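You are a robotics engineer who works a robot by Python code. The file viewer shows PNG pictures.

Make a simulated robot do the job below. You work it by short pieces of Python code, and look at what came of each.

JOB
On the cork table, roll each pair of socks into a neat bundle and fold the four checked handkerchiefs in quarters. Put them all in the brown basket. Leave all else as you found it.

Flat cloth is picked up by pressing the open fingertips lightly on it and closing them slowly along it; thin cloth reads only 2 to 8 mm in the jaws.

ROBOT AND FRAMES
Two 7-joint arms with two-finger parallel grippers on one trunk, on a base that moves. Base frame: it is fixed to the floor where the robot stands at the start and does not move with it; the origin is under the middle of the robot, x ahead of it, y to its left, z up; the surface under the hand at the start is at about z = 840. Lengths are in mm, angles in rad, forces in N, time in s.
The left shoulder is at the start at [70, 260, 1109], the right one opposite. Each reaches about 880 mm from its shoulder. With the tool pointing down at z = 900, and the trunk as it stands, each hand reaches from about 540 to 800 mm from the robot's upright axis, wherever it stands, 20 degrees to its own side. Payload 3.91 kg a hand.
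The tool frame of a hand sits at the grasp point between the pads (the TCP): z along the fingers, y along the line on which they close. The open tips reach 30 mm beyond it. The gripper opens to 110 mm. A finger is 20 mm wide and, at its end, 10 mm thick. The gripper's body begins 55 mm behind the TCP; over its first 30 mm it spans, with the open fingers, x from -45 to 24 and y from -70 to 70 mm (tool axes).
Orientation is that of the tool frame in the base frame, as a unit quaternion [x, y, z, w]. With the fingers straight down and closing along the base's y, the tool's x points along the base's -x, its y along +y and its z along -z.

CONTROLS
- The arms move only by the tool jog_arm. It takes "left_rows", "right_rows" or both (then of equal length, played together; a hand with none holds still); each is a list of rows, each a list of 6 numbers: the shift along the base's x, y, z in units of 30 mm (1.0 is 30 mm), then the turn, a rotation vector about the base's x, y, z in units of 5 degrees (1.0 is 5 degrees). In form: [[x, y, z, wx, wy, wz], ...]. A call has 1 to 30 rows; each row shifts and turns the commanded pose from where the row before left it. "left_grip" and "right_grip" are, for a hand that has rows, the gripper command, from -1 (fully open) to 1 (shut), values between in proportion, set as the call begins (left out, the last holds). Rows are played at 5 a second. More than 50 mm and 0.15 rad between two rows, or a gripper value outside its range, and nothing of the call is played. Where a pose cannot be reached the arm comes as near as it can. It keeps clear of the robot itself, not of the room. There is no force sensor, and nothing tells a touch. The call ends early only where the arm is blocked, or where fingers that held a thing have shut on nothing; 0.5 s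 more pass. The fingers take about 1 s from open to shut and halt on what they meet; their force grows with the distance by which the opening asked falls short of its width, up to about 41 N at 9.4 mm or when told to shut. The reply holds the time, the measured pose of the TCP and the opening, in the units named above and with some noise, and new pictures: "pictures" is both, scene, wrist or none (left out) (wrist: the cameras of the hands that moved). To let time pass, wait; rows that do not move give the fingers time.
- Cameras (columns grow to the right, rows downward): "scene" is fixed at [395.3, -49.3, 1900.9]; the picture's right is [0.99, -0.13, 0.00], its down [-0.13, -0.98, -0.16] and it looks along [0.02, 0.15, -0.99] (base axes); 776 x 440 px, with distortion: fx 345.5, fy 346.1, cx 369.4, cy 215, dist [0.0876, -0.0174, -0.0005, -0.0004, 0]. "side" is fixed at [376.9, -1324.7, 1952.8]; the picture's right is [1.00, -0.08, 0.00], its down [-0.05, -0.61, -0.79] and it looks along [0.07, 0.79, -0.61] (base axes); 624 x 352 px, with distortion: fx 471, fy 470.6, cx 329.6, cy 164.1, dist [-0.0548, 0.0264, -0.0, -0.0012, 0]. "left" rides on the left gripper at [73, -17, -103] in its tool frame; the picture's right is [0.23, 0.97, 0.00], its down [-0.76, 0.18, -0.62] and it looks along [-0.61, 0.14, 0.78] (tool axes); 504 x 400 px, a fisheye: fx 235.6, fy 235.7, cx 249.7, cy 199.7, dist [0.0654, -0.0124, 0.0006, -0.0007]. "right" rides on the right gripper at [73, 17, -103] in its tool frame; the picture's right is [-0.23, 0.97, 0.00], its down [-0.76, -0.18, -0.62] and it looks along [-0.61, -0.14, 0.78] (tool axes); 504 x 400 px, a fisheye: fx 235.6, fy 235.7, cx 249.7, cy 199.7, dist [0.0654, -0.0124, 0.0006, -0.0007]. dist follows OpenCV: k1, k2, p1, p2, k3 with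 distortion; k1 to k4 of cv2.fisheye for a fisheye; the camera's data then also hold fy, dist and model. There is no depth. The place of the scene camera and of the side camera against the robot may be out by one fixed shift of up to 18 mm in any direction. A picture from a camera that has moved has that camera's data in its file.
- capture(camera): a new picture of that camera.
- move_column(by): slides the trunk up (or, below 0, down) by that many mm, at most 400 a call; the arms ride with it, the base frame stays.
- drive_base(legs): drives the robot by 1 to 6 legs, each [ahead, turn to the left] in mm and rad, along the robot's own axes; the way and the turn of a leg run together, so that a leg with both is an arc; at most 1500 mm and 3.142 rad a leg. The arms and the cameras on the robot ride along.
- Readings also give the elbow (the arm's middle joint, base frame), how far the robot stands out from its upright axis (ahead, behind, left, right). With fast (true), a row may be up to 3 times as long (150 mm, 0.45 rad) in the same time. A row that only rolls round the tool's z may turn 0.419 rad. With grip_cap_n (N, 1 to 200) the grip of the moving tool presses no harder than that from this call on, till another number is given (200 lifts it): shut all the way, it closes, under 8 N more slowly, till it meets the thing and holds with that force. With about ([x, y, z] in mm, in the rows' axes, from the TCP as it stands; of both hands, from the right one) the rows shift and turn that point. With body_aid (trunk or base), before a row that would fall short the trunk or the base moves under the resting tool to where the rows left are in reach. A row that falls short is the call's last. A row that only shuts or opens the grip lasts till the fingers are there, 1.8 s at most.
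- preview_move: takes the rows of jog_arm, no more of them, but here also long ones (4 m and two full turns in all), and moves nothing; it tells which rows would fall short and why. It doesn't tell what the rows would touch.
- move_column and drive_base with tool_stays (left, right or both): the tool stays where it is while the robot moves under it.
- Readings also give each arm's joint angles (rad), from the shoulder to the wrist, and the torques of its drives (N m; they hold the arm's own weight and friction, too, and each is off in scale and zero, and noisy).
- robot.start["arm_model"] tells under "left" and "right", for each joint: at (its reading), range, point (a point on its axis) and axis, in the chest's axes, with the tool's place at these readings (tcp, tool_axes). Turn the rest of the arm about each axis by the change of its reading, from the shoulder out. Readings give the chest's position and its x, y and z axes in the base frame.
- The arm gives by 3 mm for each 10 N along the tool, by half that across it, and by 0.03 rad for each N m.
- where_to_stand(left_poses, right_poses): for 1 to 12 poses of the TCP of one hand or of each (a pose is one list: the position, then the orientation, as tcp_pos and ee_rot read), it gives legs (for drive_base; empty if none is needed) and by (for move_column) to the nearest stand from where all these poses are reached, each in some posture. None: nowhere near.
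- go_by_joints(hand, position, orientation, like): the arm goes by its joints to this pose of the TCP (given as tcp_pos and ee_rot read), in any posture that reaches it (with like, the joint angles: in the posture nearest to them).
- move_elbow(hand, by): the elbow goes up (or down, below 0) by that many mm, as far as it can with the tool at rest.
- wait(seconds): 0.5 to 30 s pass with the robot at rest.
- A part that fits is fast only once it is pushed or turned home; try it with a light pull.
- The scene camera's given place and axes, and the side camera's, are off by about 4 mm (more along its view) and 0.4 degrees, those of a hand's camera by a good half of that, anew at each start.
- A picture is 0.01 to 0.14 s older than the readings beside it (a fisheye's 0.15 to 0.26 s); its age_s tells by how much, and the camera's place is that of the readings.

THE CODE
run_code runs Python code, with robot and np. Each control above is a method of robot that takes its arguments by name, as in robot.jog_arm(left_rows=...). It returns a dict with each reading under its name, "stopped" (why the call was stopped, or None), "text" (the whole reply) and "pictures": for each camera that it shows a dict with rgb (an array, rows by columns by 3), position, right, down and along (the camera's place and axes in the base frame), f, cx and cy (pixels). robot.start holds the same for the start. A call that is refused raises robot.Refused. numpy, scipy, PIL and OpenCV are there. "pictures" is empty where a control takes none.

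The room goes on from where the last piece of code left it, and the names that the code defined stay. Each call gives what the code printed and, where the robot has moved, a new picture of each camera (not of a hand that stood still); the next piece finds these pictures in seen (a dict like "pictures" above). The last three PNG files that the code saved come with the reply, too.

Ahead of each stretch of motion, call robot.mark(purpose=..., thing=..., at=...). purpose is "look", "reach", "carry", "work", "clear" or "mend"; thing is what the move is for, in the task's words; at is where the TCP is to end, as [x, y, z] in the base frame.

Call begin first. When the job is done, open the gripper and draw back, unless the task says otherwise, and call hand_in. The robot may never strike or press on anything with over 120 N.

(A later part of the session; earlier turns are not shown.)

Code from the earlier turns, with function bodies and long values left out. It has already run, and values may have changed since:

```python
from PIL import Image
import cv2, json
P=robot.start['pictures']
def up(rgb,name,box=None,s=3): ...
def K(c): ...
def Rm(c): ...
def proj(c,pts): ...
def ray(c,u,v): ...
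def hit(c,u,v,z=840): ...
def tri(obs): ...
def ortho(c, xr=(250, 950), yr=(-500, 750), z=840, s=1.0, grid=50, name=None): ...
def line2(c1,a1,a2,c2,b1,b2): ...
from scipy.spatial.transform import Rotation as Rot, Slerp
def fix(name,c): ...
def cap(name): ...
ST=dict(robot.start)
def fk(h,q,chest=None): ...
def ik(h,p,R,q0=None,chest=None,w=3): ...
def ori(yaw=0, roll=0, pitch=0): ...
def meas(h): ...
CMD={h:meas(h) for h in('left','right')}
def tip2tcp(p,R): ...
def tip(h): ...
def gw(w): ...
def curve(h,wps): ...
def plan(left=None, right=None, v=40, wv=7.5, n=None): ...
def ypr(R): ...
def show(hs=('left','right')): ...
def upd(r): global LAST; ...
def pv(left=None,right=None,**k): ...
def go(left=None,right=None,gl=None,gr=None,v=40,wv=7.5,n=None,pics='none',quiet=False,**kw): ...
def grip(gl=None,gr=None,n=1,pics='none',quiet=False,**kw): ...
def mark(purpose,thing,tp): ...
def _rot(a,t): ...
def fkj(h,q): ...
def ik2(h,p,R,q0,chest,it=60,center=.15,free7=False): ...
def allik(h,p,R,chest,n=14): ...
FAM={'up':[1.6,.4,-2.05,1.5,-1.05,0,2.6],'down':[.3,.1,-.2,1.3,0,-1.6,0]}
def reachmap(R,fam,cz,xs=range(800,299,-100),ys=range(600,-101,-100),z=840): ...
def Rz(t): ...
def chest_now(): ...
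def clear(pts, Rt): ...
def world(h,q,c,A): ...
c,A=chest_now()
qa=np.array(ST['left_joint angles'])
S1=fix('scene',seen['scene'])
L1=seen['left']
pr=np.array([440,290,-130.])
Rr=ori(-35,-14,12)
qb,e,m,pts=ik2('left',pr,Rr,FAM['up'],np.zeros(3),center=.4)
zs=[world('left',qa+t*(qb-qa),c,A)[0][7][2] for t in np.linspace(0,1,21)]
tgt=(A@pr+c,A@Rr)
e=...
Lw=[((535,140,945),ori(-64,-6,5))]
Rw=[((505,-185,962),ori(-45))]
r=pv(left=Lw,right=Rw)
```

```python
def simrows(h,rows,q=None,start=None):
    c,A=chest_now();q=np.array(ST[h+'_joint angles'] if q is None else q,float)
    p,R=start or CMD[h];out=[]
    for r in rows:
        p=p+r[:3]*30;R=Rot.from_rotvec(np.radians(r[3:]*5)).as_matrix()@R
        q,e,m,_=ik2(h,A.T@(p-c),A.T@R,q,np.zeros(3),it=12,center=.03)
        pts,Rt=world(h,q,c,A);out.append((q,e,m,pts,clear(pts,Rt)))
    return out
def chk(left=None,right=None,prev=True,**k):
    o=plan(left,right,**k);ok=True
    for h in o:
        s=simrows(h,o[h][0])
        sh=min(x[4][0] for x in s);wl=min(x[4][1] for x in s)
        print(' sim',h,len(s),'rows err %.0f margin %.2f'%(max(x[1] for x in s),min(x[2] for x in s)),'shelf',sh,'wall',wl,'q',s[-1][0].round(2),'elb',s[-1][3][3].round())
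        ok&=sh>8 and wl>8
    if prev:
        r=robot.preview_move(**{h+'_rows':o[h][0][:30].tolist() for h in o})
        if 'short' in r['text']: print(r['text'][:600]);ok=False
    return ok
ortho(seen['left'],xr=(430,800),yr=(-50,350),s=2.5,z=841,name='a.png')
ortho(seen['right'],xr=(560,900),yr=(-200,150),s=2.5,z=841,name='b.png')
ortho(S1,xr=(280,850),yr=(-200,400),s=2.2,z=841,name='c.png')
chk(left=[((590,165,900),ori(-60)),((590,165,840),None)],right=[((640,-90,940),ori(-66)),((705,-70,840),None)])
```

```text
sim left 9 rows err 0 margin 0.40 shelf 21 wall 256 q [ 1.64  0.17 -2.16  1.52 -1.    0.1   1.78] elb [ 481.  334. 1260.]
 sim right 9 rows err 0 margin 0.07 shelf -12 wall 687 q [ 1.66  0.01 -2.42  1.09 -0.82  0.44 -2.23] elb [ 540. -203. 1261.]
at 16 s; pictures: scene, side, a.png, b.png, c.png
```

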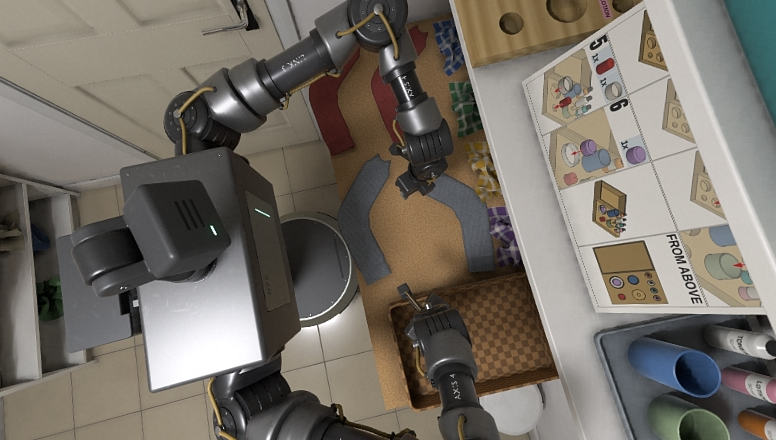

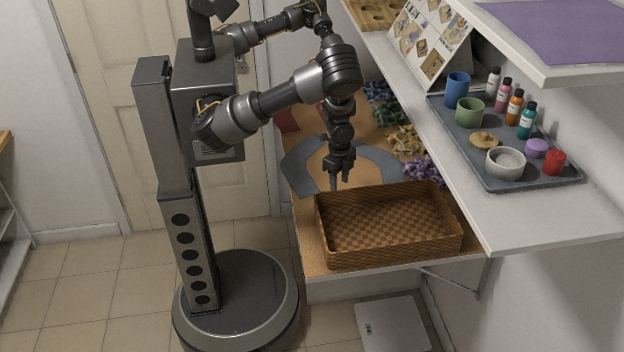

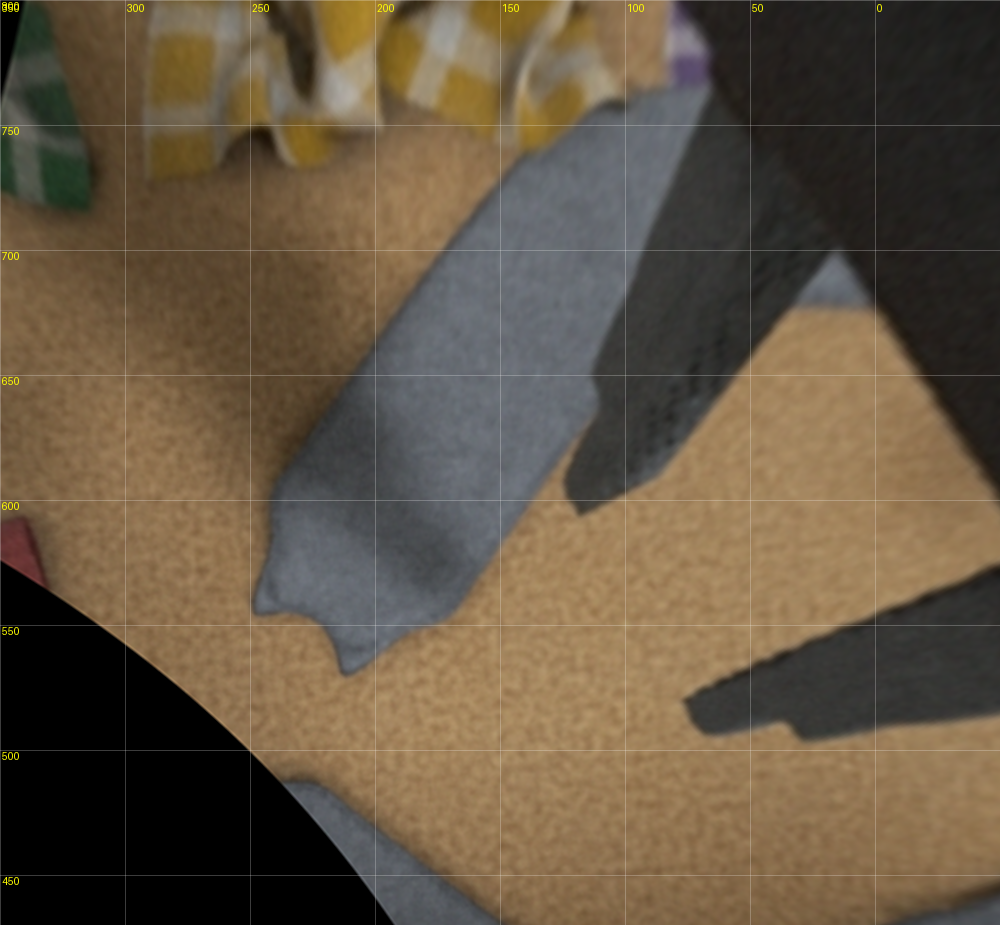

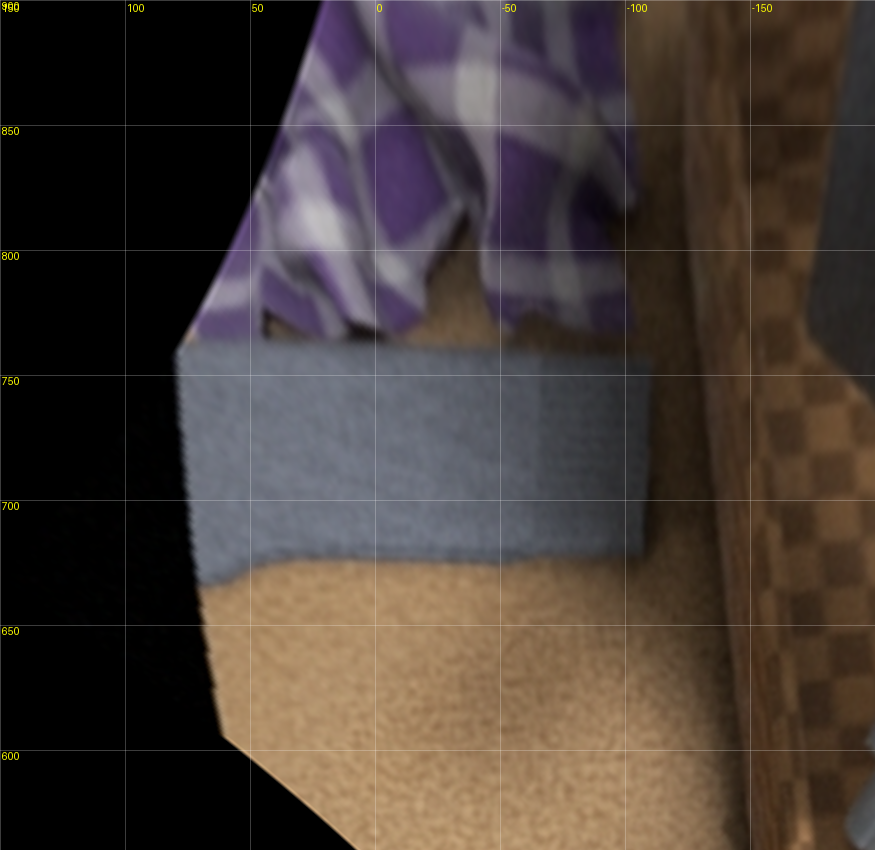

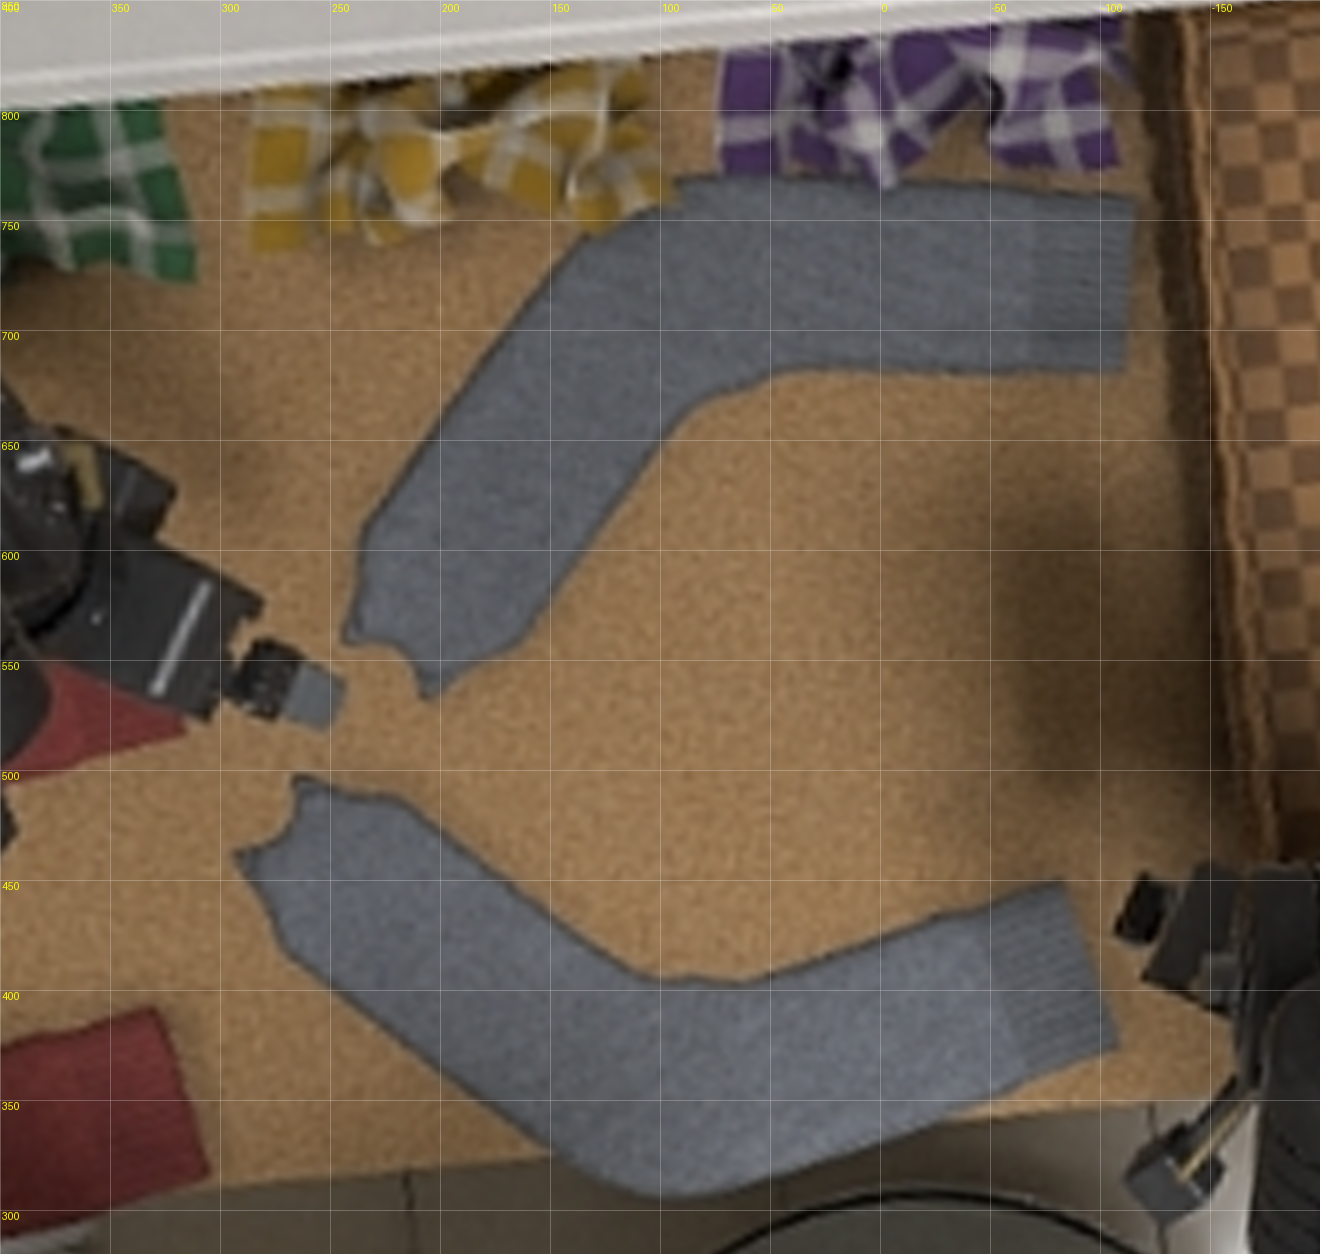

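```python
Lw=[((550,160,915),ori(-63)),((570,180,880),None),((577,186,862),None),((578,187,850),None)]
Rw=[((525,-85,940),ori(-55)),((585,-58,880),ori(-63)),((680,-55,862),None),((703,-55,850),None)]
if chk(left=Lw,right=Rw):
    mark('reach','grey sock',(578,187,842))
    go(left=Lw,right=Rw,gl=38,gr=38)
```

```text
sim left 9 rows err 0 margin 0.40 shelf 48 wall 257 q [ 1.67  0.24 -2.16  1.61 -1.    0.08  1.73] elb [ 475.  359. 1270.]
 sim right 9 rows err 0 margin 0.09 shelf 18 wall 666 q [ 1.68 -0.03 -2.43  1.09 -0.81  0.46 -2.25] elb [ 537. -192. 1269.]
left tip [577.5 186.6 849.8] cmd [578. 187. 850.] ypr [-63.1   0.1   0.1] w 37.7 q [ 1.68  0.24 -2.17  1.62 -0.99  0.08  1.74] elb [475.0, 358.0, 1271.0] tq [25.04, 1.02, 6.99, -0.31, -0.04, -0.25, 0.05]
right tip [702.7 -54.9 850.4] cmd [703. -55. 850.] ypr [-62.9   0.1  -0.2] w 37.7 q [ 1.62  0.02 -2.23  1.04 -1.    0.36 -2.4 ] elb [540.0, -204.0, 1249.0] tq [20.52, 1.93, 1.34, -3.95, -0.18, 0.17, 0.04]
at 18 s; pictures: scene, right, left, side
```

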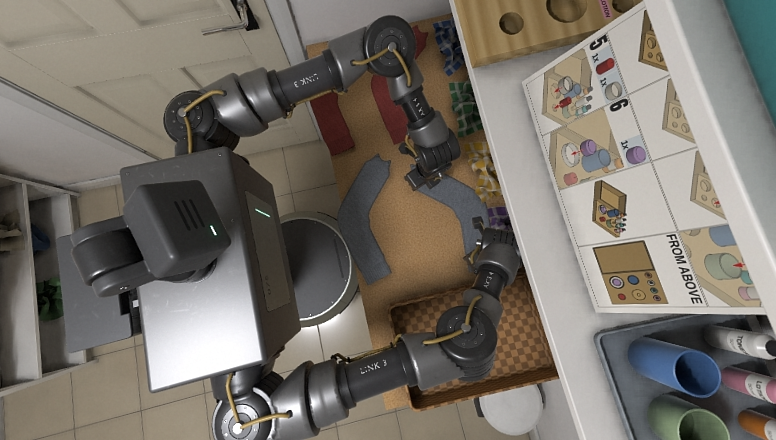

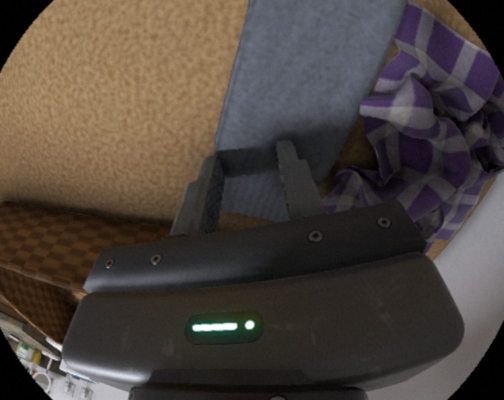

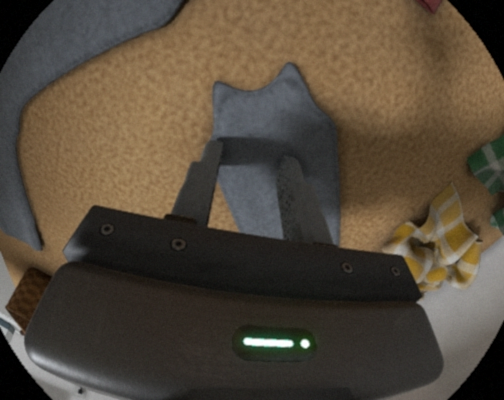

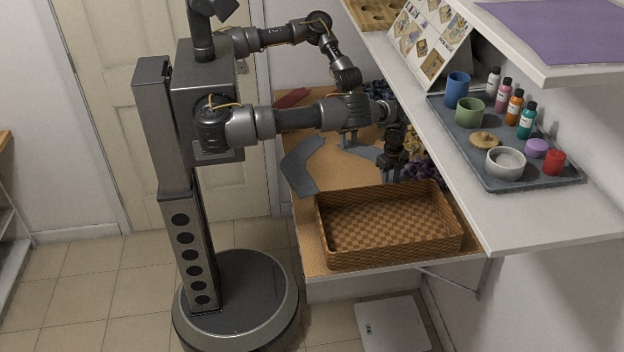

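```python
L2=seen['left'];R2=seen['right']
def sweep(c1,c2,xr,yr,zs,sig=(1.5,8)):
    out=[]
    for z in zs:
        ims=[]
        for cc in(c1,c2):
            g=ortho(cc,xr,yr,z,1.0,0).astype(np.float32).mean(2)
            ims.append(cv2.GaussianBlur(g,(0,0),sig[0])-cv2.GaussianBlur(g,(0,0),sig[1]))
        m=cv2.matchTemplate(ims[0],ims[1][10:-10,10:-10],cv2.TM_CCOEFF_NORMED)
        i=np.unravel_index(m.argmax(),m.shape);out.append((z,round(float(m.max()),2),int(i[0]-10),int(i[1]-10)))
    return out
print(tri([(L2,217,82),(L1,220,101)]),tri([(L2,289,63),(L1,250,114)]))
print(sweep(L1,L2,(470,600),(170,310),range(830,850,3)))
print(sweep(P['right'],R2,(520,610),(-80,60),range(830,850,3)))
up(L2['rgb'],'a.png',(150,40,400,260),4);up(R2['rgb'],'b.png',(150,40,400,260),4)
```

```text
(array([530.2, 213.2, 841. ]), [0.5, 0.5]) (array([554.3, 248.9, 846.8]), [1.6, 1.6])
[(830, 0.31, -3, -2), (833, 0.32, -2, -2), (836, 0.32, -1, -2), (839, 0.31, 0, -2), (842, 0.3, 0, -2), (845, 0.29, 1, -2), (848, 0.26, 2, -2)]
[(830, 0.15, -10, -2), (833, 0.14, -5, -2), (836, 0.12, 0, -2), (839, 0.1, 5, -3), (842, 0.07, 10, -3), (845, 0.02, -10, 10), (848, 0.06, -10, 10)]
at 18 s; pictures: a.png, b.png
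```

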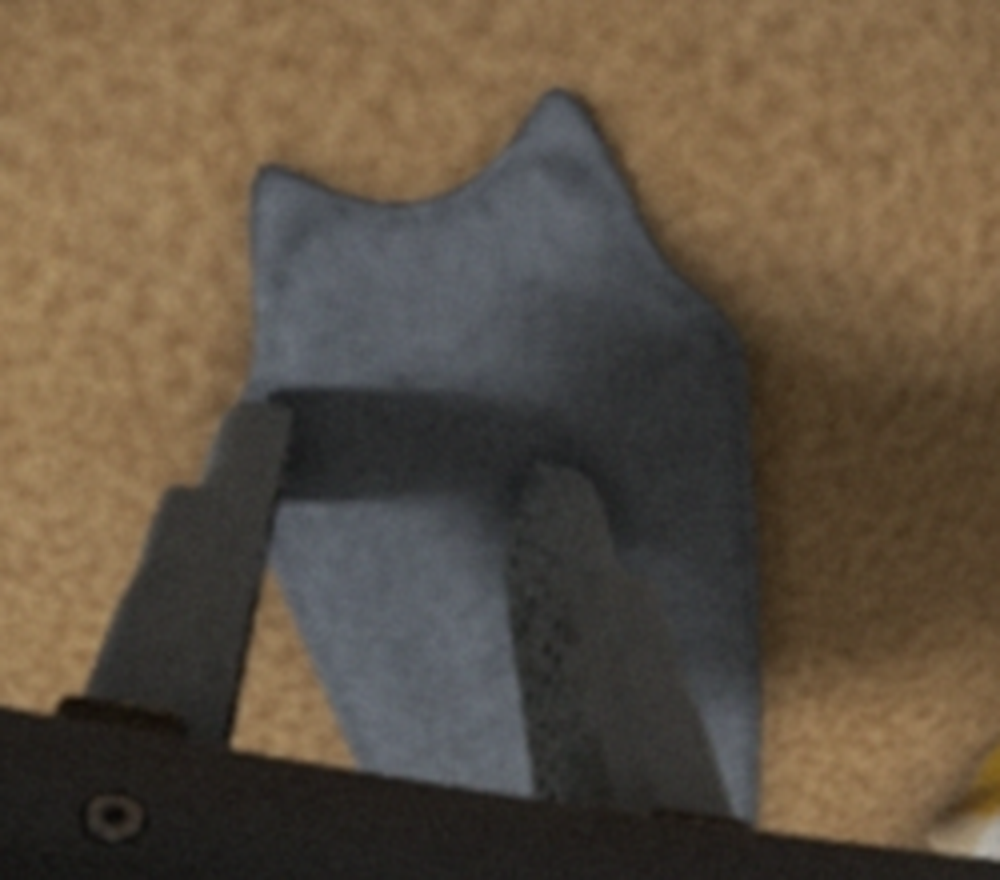

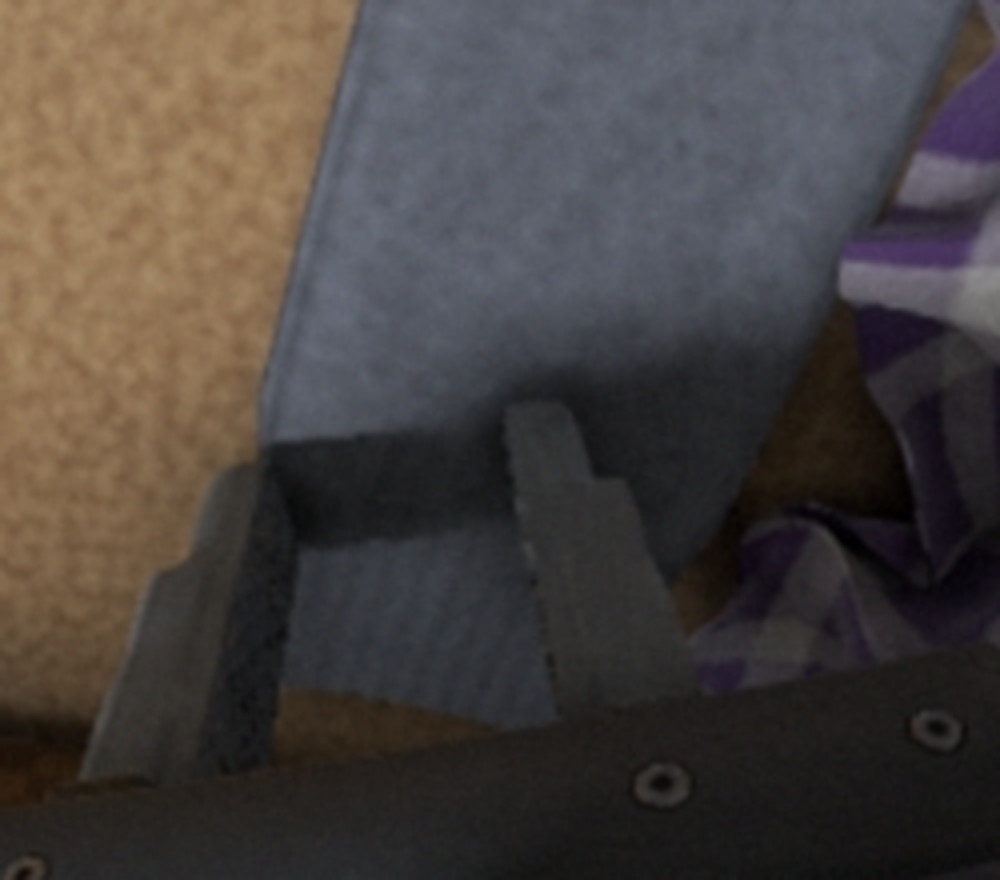

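```python
TQ={}
def tare():
    for h in('left','right'): TQ[h]=np.array(ST[h+'_joint torques'])
def force(h):
    c,A=chest_now();pts,ax,Rt=fkj(h,np.array(ST[h+'_joint angles']))
    J=np.cross(ax,pts[7]+30*Rt[:,2]-pts[:7])/1000
    return (A@np.linalg.lstsq(J,-(np.array(ST[h+'_joint torques'])-TQ[h]),rcond=None)[0]).round(1)
tare()
go(left=[((579,188,842),None)],right=[((705,-54,842),None)],n=2)
print(force('left'),force('right'))
```

```text
left tip [578.8 187.5 842.2] cmd [579. 188. 842.] ypr [-63.1   0.1   0.1] w 37.7 q [ 1.66  0.23 -2.17  1.6  -0.98  0.07  1.73] elb [475.0, 358.0, 1265.0] tq [24.53, 0.28, 6.41, -0.26, 0.05, -0.23, 0.05]
right tip [704.9 -54.4 842.5] cmd [705. -54. 842.] ypr [-62.9   0.4  -0.1] w 37.7 q [ 1.6   0.01 -2.24  1.01 -0.99  0.36 -2.41] elb [539.0, -201.0, 1242.0] tq [20.16, 1.56, 1.42, -3.32, -0.31, 0.13, 0.13]
[-0.1  0.5  1.7] [ 1.2 -0.1 -0.1]
at 19 s; pictures: scene, right, left, side
```

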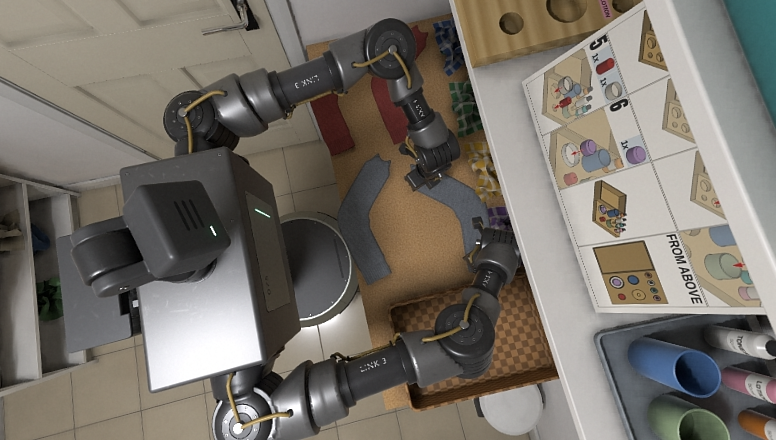

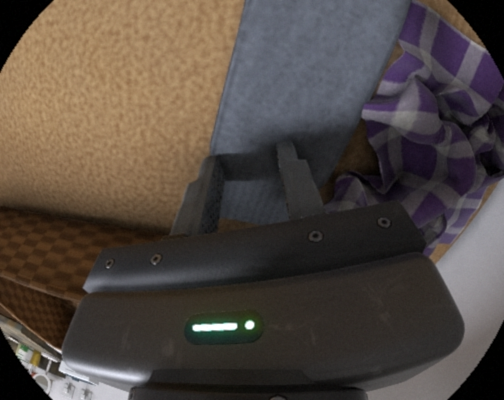

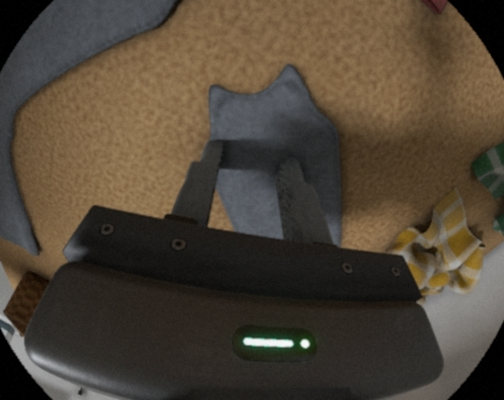

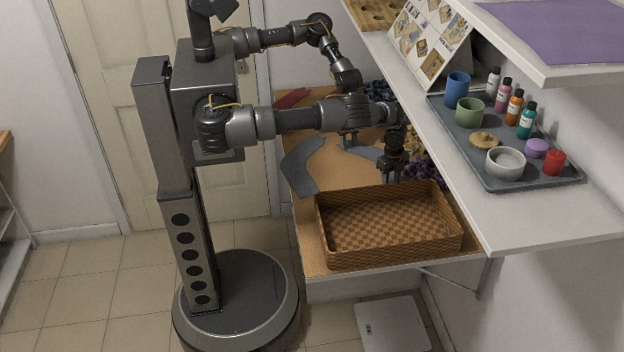

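```python
tare()
go(left=[((579,188,838.5),None)],right=[((705,-54,838.5),None)],n=1)
print(force('left'),force('right'))
```

```text
left tip [578.7 187.5 841.5] cmd [579.  188.  838.5] ypr [-63.1   0.2   0.1] w 37.7 q [ 1.66  0.23 -2.17  1.6  -0.98  0.07  1.72] elb [475.0, 357.0, 1264.0] tq [21.52, -0.13, 5.5, 0.38, 0.08, -0.09, 0.1]
right tip [705.1 -54.3 841.9] cmd [705.  -54.  838.5] ypr [-62.9   0.5  -0. ] w 37.7 q [ 1.6   0.01 -2.24  1.   -0.98  0.36 -2.41] elb [539.0, -200.0, 1241.0] tq [17.97, 1.09, 0.83, -2.86, -0.42, 0.27, 0.0]
[0.8 0.8 5.6] [ 0.4 -0.3  3.7]
at 20 s; pictures: scene, side
```

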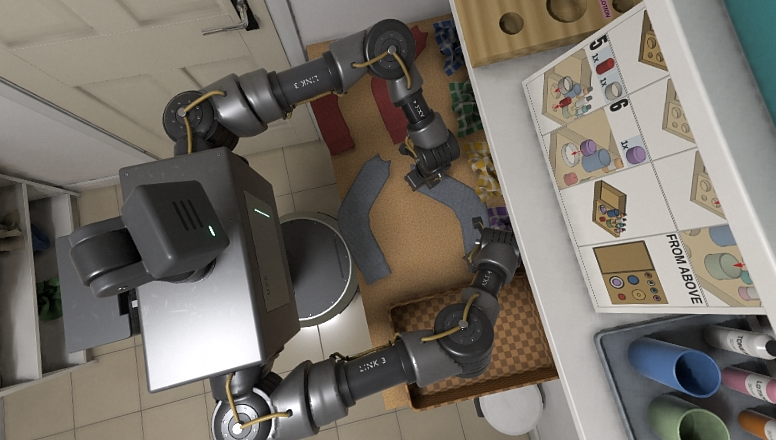

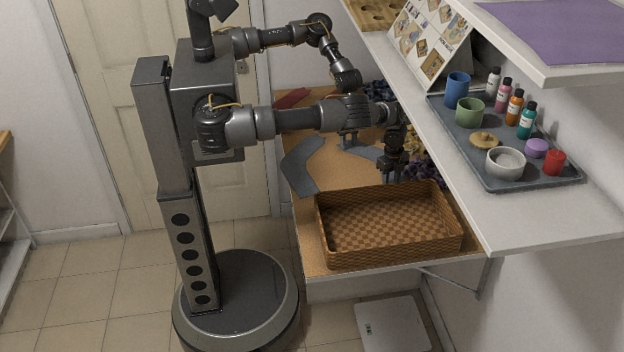

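```python
t=ST['time']
grip(gl=0,gr=0,grip_cap_n=7.5)
print(ST['time']-t)
grip(gl=0,gr=0,grip_cap_n=25)
print(ST['time']-t)
def wr(name='a.png',hs=('left','right'),box=(110,0,400,260),s=2.6):
    ims=[Image.fromarray(cap(h)['rgb']).crop(box) for h in hs]
    W=int(ims[0].width*s);H=int(ims[0].height*s)
    I=Image.new('RGB',(W*len(ims),H))
    for i,m in enumerate(ims): I.paste(m.resize((W,H),Image.LANCZOS),(i*W,0))
    I.save(name)
wr()
```

```text
left tip [579.2 187.3 841.7] cmd [579.  188.  838.5] ypr [-62.9   0.2   0.3] w 2.4 q [ 1.66  0.24 -2.17  1.6  -0.99  0.07  1.72] elb [475.0, 358.0, 1264.0] tq [20.78, 0.51, 5.5, 0.41, 0.17, -0.06, 0.04]
right tip [705.1 -53.9 842.1] cmd [705.  -54.  838.5] ypr [-63.2   0.4   0. ] w 3.6 q [ 1.6   0.   -2.24  1.   -0.99  0.36 -2.4 ] elb [539.0, -200.0, 1241.0] tq [18.35, 1.24, 0.61, -3.36, -0.35, 0.13, 0.04]
3.5
left tip [579.2 187.3 841.7] cmd [579.  188.  838.5] ypr [-62.9  -0.1   0.1] w 2.2 q [ 1.66  0.23 -2.17  1.59 -0.99  0.08  1.72] elb [476.0, 357.0, 1264.0] tq [21.22, 0.32, 5.21, 0.16, 0.08, -0.01, 0.04]
right tip [705.1 -53.9 842.1] cmd [705.  -54.  838.5] ypr [-63.3   0.2   0.1] w 3.2 q [ 1.6   0.   -2.25  1.   -0.99  0.37 -2.4 ] elb [539.0, -198.0, 1241.0] tq [17.9, 1.29, 0.31, -3.02, -0.72, 0.17, -0.06]
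4.300000000000001
at 24 s; pictures: scene, right, left, side, a.png
```

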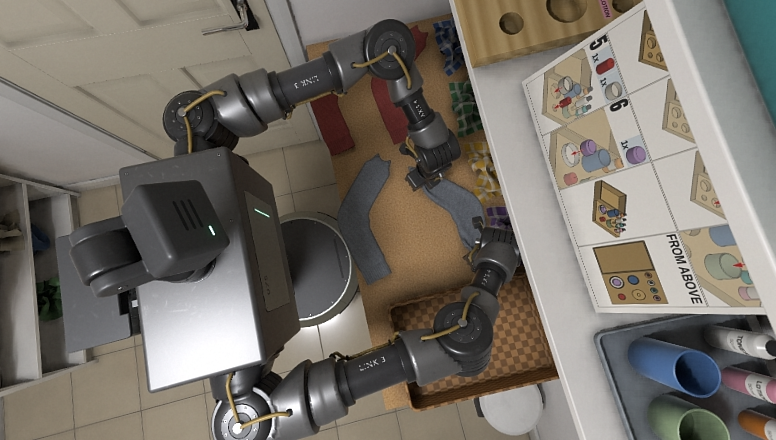

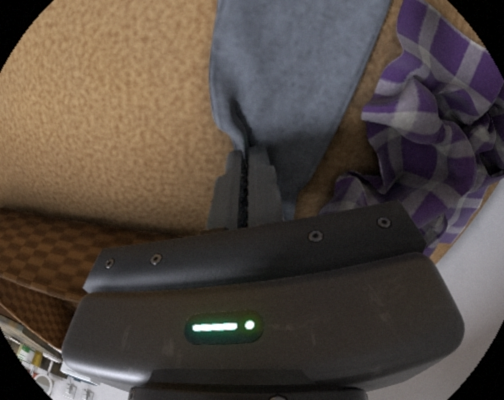

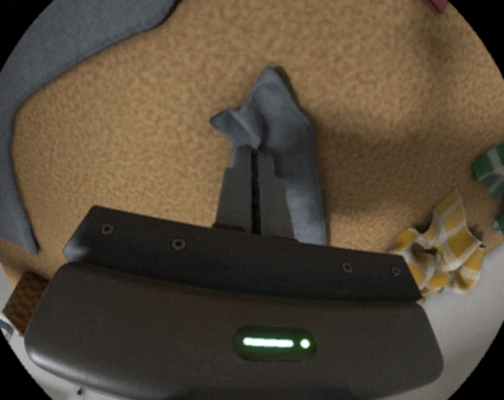

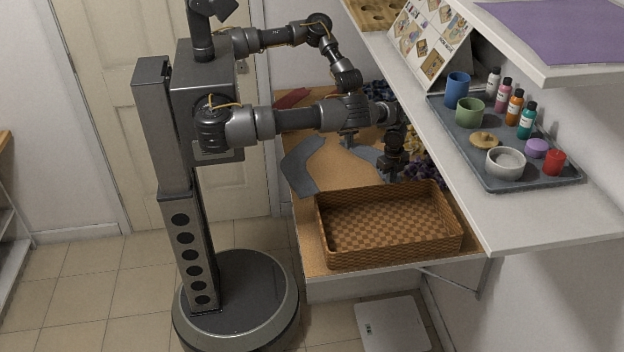

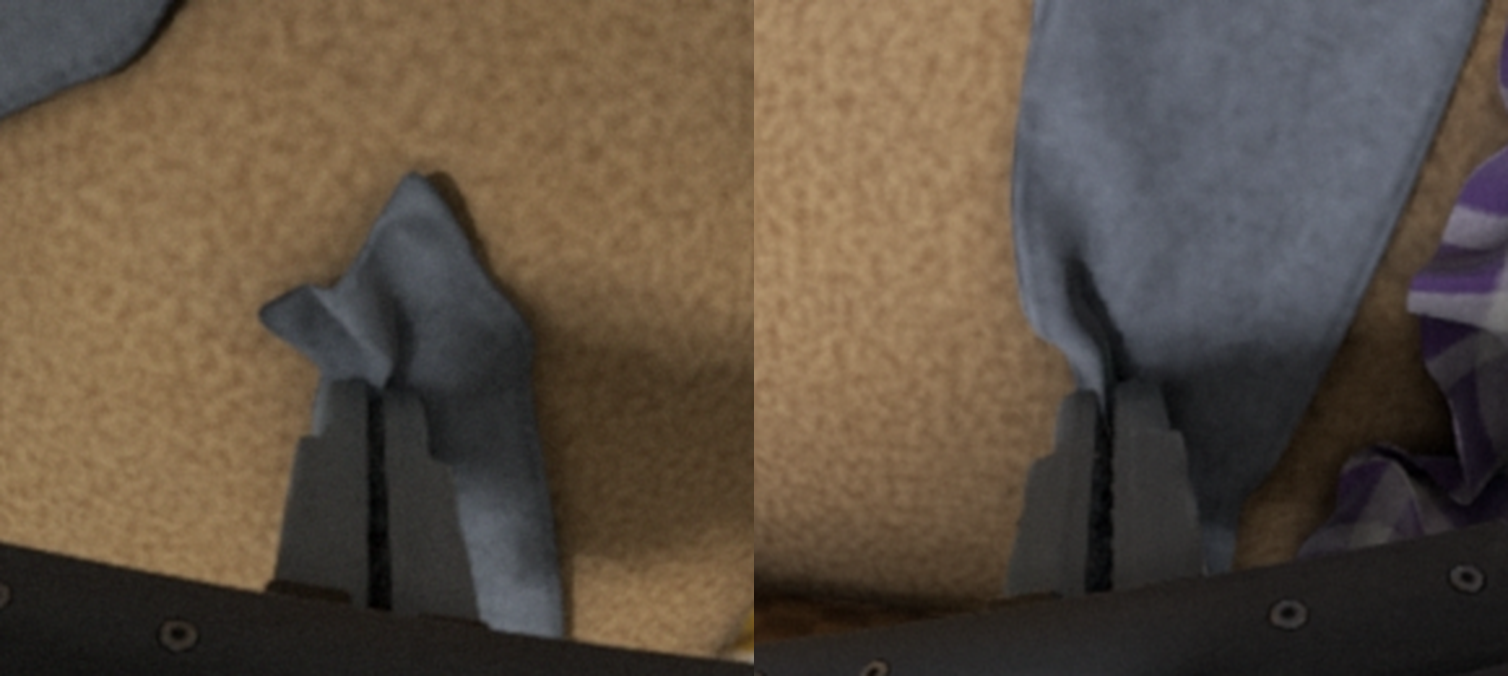

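```python
Lw=[((560,190,860),None),((535,200,878),ori(-72)),((500,212,935),ori(-88,-5)),((487,222,985),ori(-101,0))]
Rw=[((675,-54,857),None),((600,-62,878),ori(-72)),((500,-57,935),ori(-88,0)),((437,-43,985),ori(-101,0))]
if chk(left=Lw,right=Rw,v=30):
    mark('carry','grey sock',(582,230,845))
    go(left=Lw,right=Rw,v=30)
def sv(name='b.png',box=(250,70,450,220),s=6): up(cap('side')['rgb'],name,box,s)
sv()
```

```text
sim left 12 rows err 0 margin 0.37 shelf 64 wall 200 q [ 2.    0.44 -2.1   2.14 -1.08  0.16  1.35] elb [ 421.  425. 1384.]
 sim right 12 rows err 0 margin 0.25 shelf 25 wall 636 q [ 1.91  0.13 -1.86  2.26 -1.17  0.11 -0.75] elb [ 524. -245. 1368.]
left tip [486.8 222.1 985.2] cmd [487. 222. 985.] ypr [-1.008e+02 -3.000e-01 -1.000e-01] w 2.2 q [ 2.02  0.42 -2.13  2.15 -1.06  0.16  1.35] elb [422.0, 421.0, 1390.0] tq [20.63, -0.77, 6.29, -1.19, 0.01, -0.2, 0.02]
right tip [436.7 -43.  985. ] cmd [437. -43. 985.] ypr [-100.9   -0.2    0. ] w 3.2 q [ 1.92  0.13 -1.87  2.26 -1.16  0.11 -0.74] elb [524.0, -244.0, 1370.0] tq [14.64, 2.4, 2.46, -2.01, -0.3, 0.17, 0.05]
at 27 s; pictures: scene, right, left, side, b.png
```

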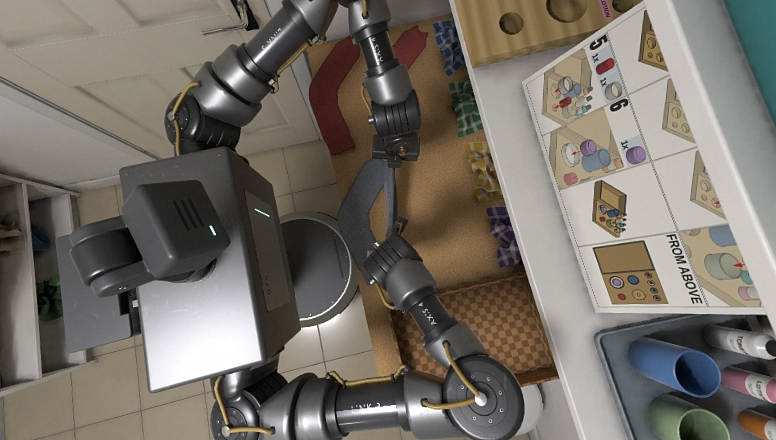

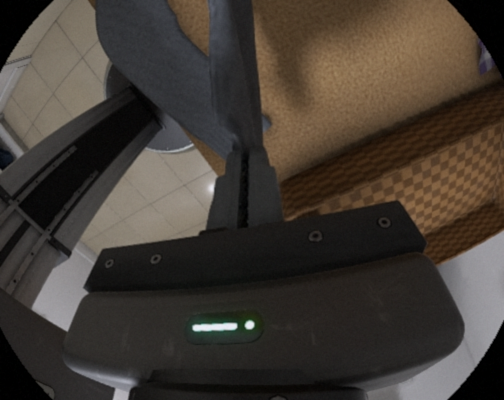

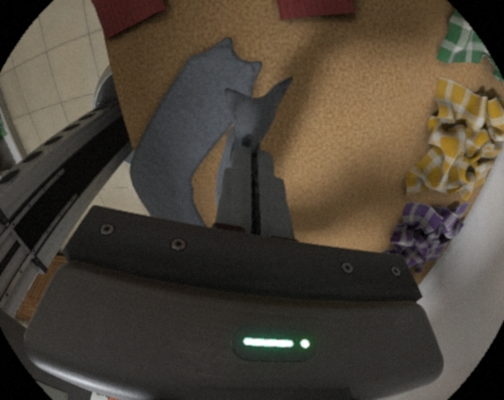

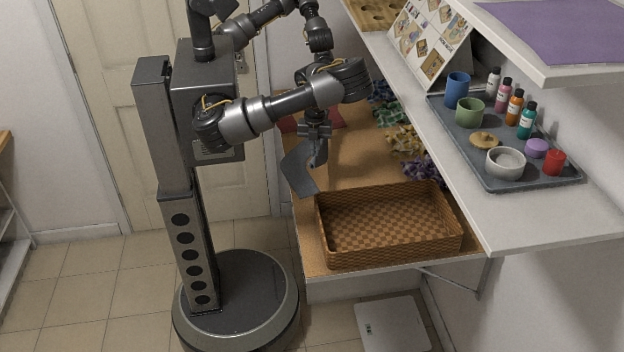

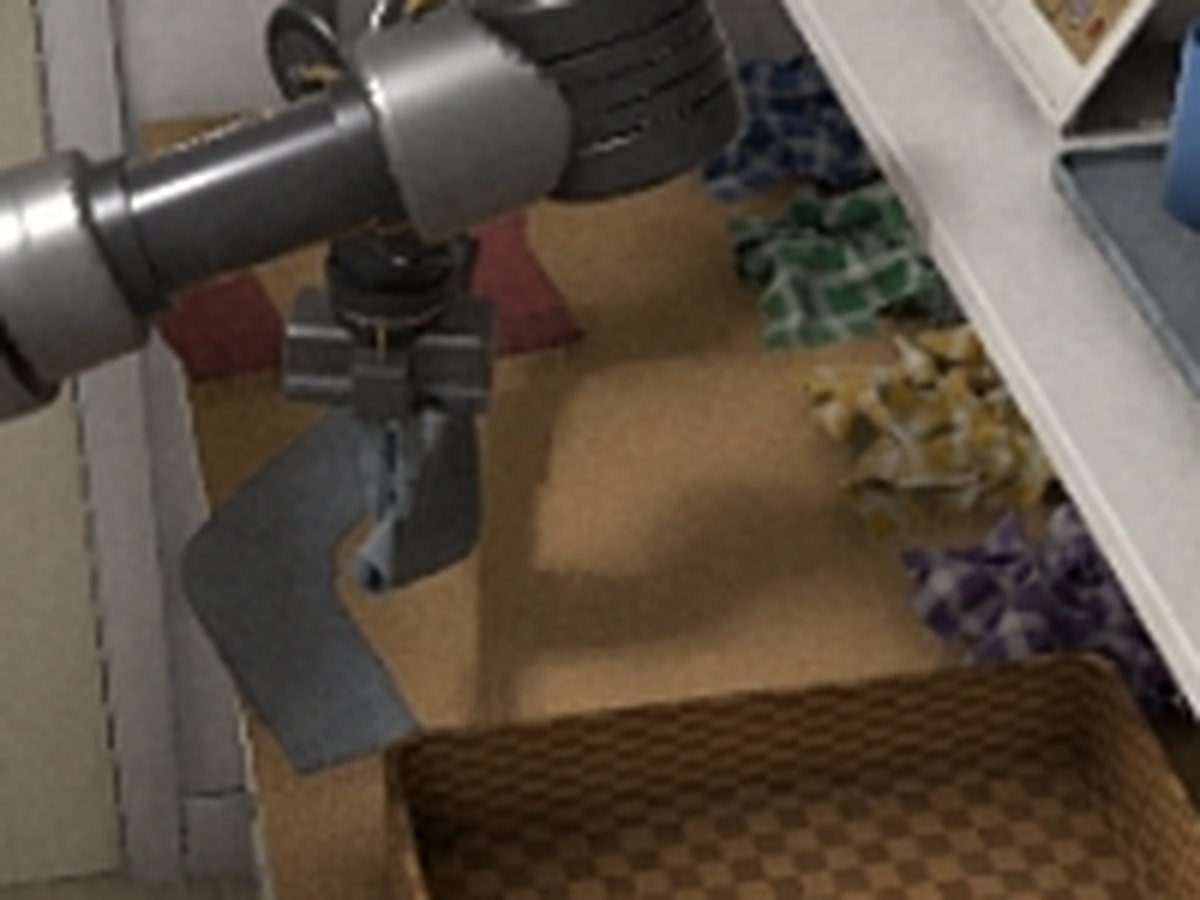

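```python
pl=np.array([487,222,0.]);pr_=np.array([437,-43,0.]);d=np.array([1,-.04,0])
arc=[(6,965),(35,940),(75,900),(103,866),(112,853)]
Lw=[(pl+d*a+[0,0,z],None) for a,z in arc];Rw=[(pr_+d*a+[0,0,z],None) for a,z in arc]
if chk(left=Lw,right=Rw,v=22):
    go(left=Lw,right=Rw,v=22)
sv();wr(box=(60,0,444,260),s=2)
```

```text
sim left 9 rows err 0 margin 0.35 shelf 41 wall 205 q [ 1.69  0.27 -2.21  1.54 -0.97  0.13  0.98] elb [ 471.  371. 1277.]
 sim right 9 rows err 0 margin 0.27 shelf 53 wall 636 q [ 1.67  0.14 -2.12  1.76 -1.03 -0.   -1.25] elb [ 544. -248. 1270.]
left tip [598.8 217.1 852.7] cmd [599.  217.5 853. ] ypr [-1.008e+02  1.000e-01 -1.000e-01] w 2.2 q [ 1.68  0.27 -2.19  1.54 -0.98  0.12  0.98] elb [471.0, 372.0, 1274.0] tq [25.69, 1.13, 6.72, -0.4, 0.04, -0.21, 0.02]
right tip [549.1 -47.6 852.9] cmd [549.  -47.5 853. ] ypr [-1.009e+02 -2.000e-01 -1.000e-01] w 3.2 q [ 1.64  0.16 -2.07  1.75 -1.08 -0.02 -1.28] elb [544.0, -255.0, 1261.0] tq [18.26, 1.32, 2.98, -0.47, -0.32, 0.04, 0.14]
at 30 s; pictures: scene, right, left, side, b.png, a.png
```

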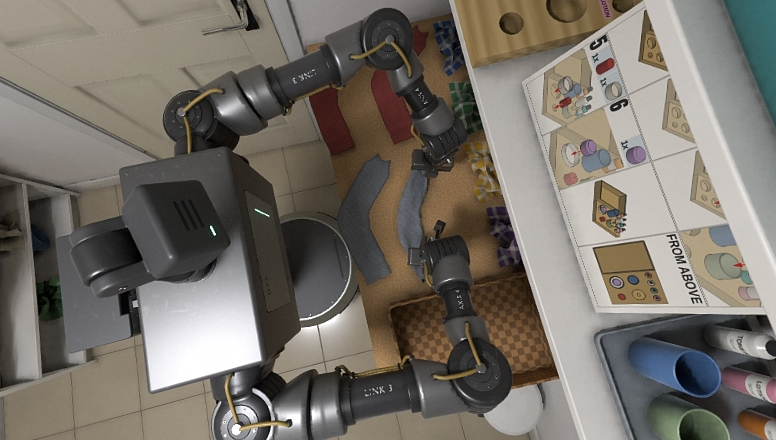

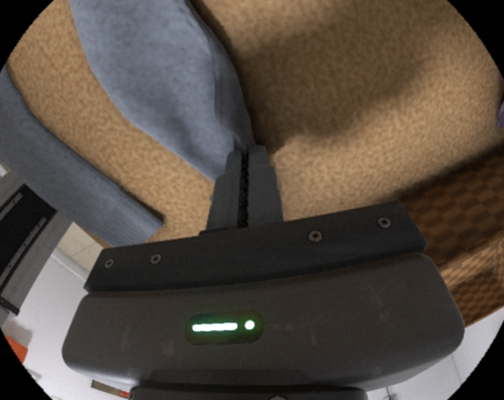

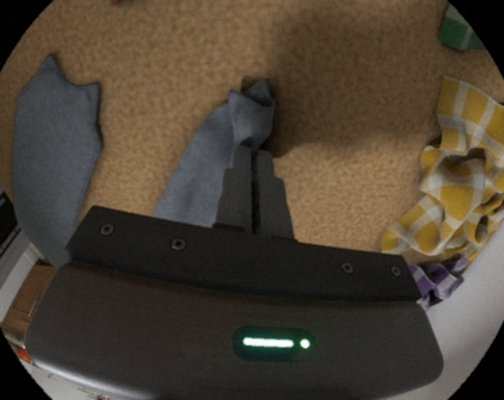

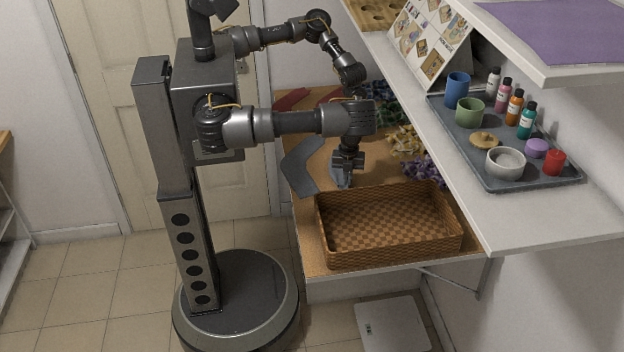

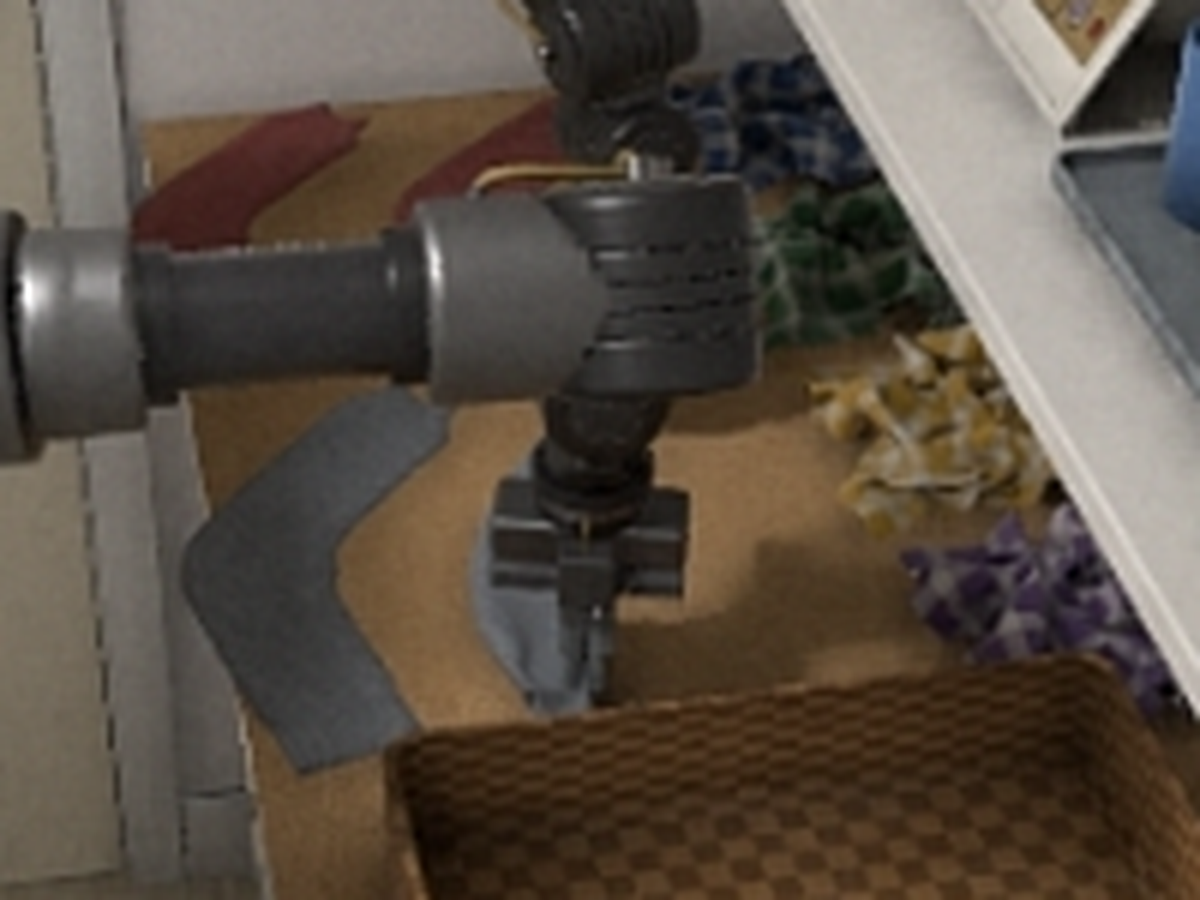

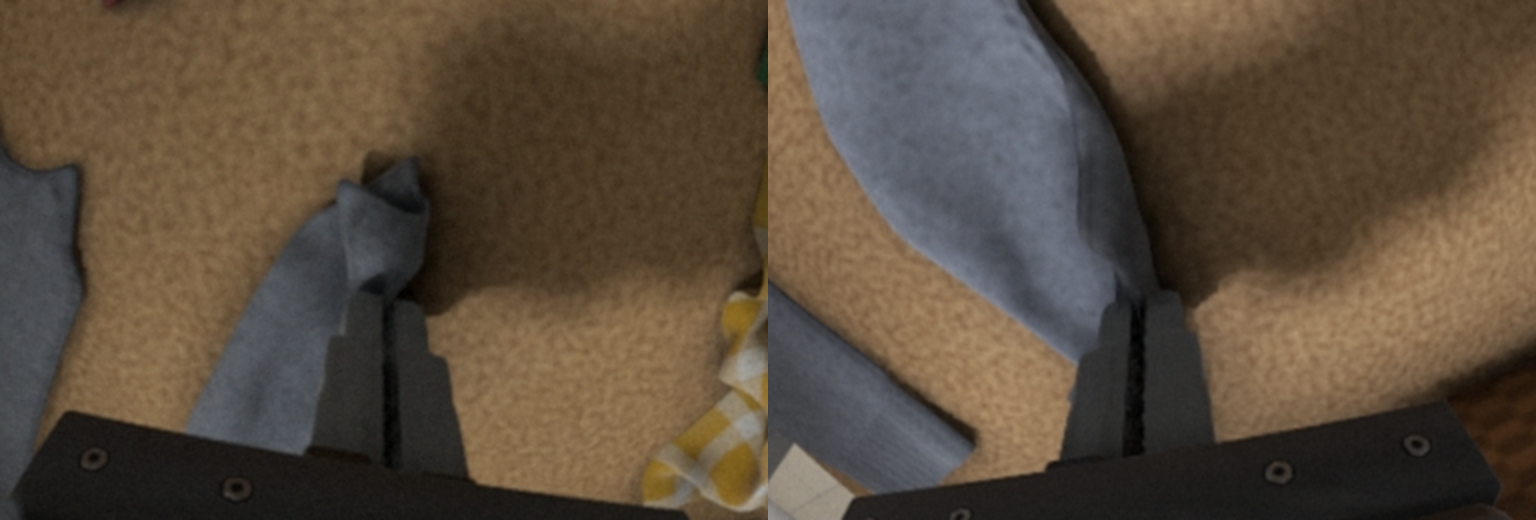

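```python
def top(name='a.png',xr=(280,720),yr=(-200,400),s=2.2,z=843,n=3):
    cs=[cap('scene') for i in range(n)];cc=dict(cs[0]);cc['rgb']=np.mean([x['rgb'] for x in cs],0).astype(np.uint8)
    ortho(cc,xr,yr,z,s,name=name);return cc
top();ortho(cap('right'),(400,700),(-120,280),845,2.5,name='b.png');up(cap('left')['rgb'],'c.png',None,2)
```

```text
at 30 s; pictures: a.png, b.png, c.png
```

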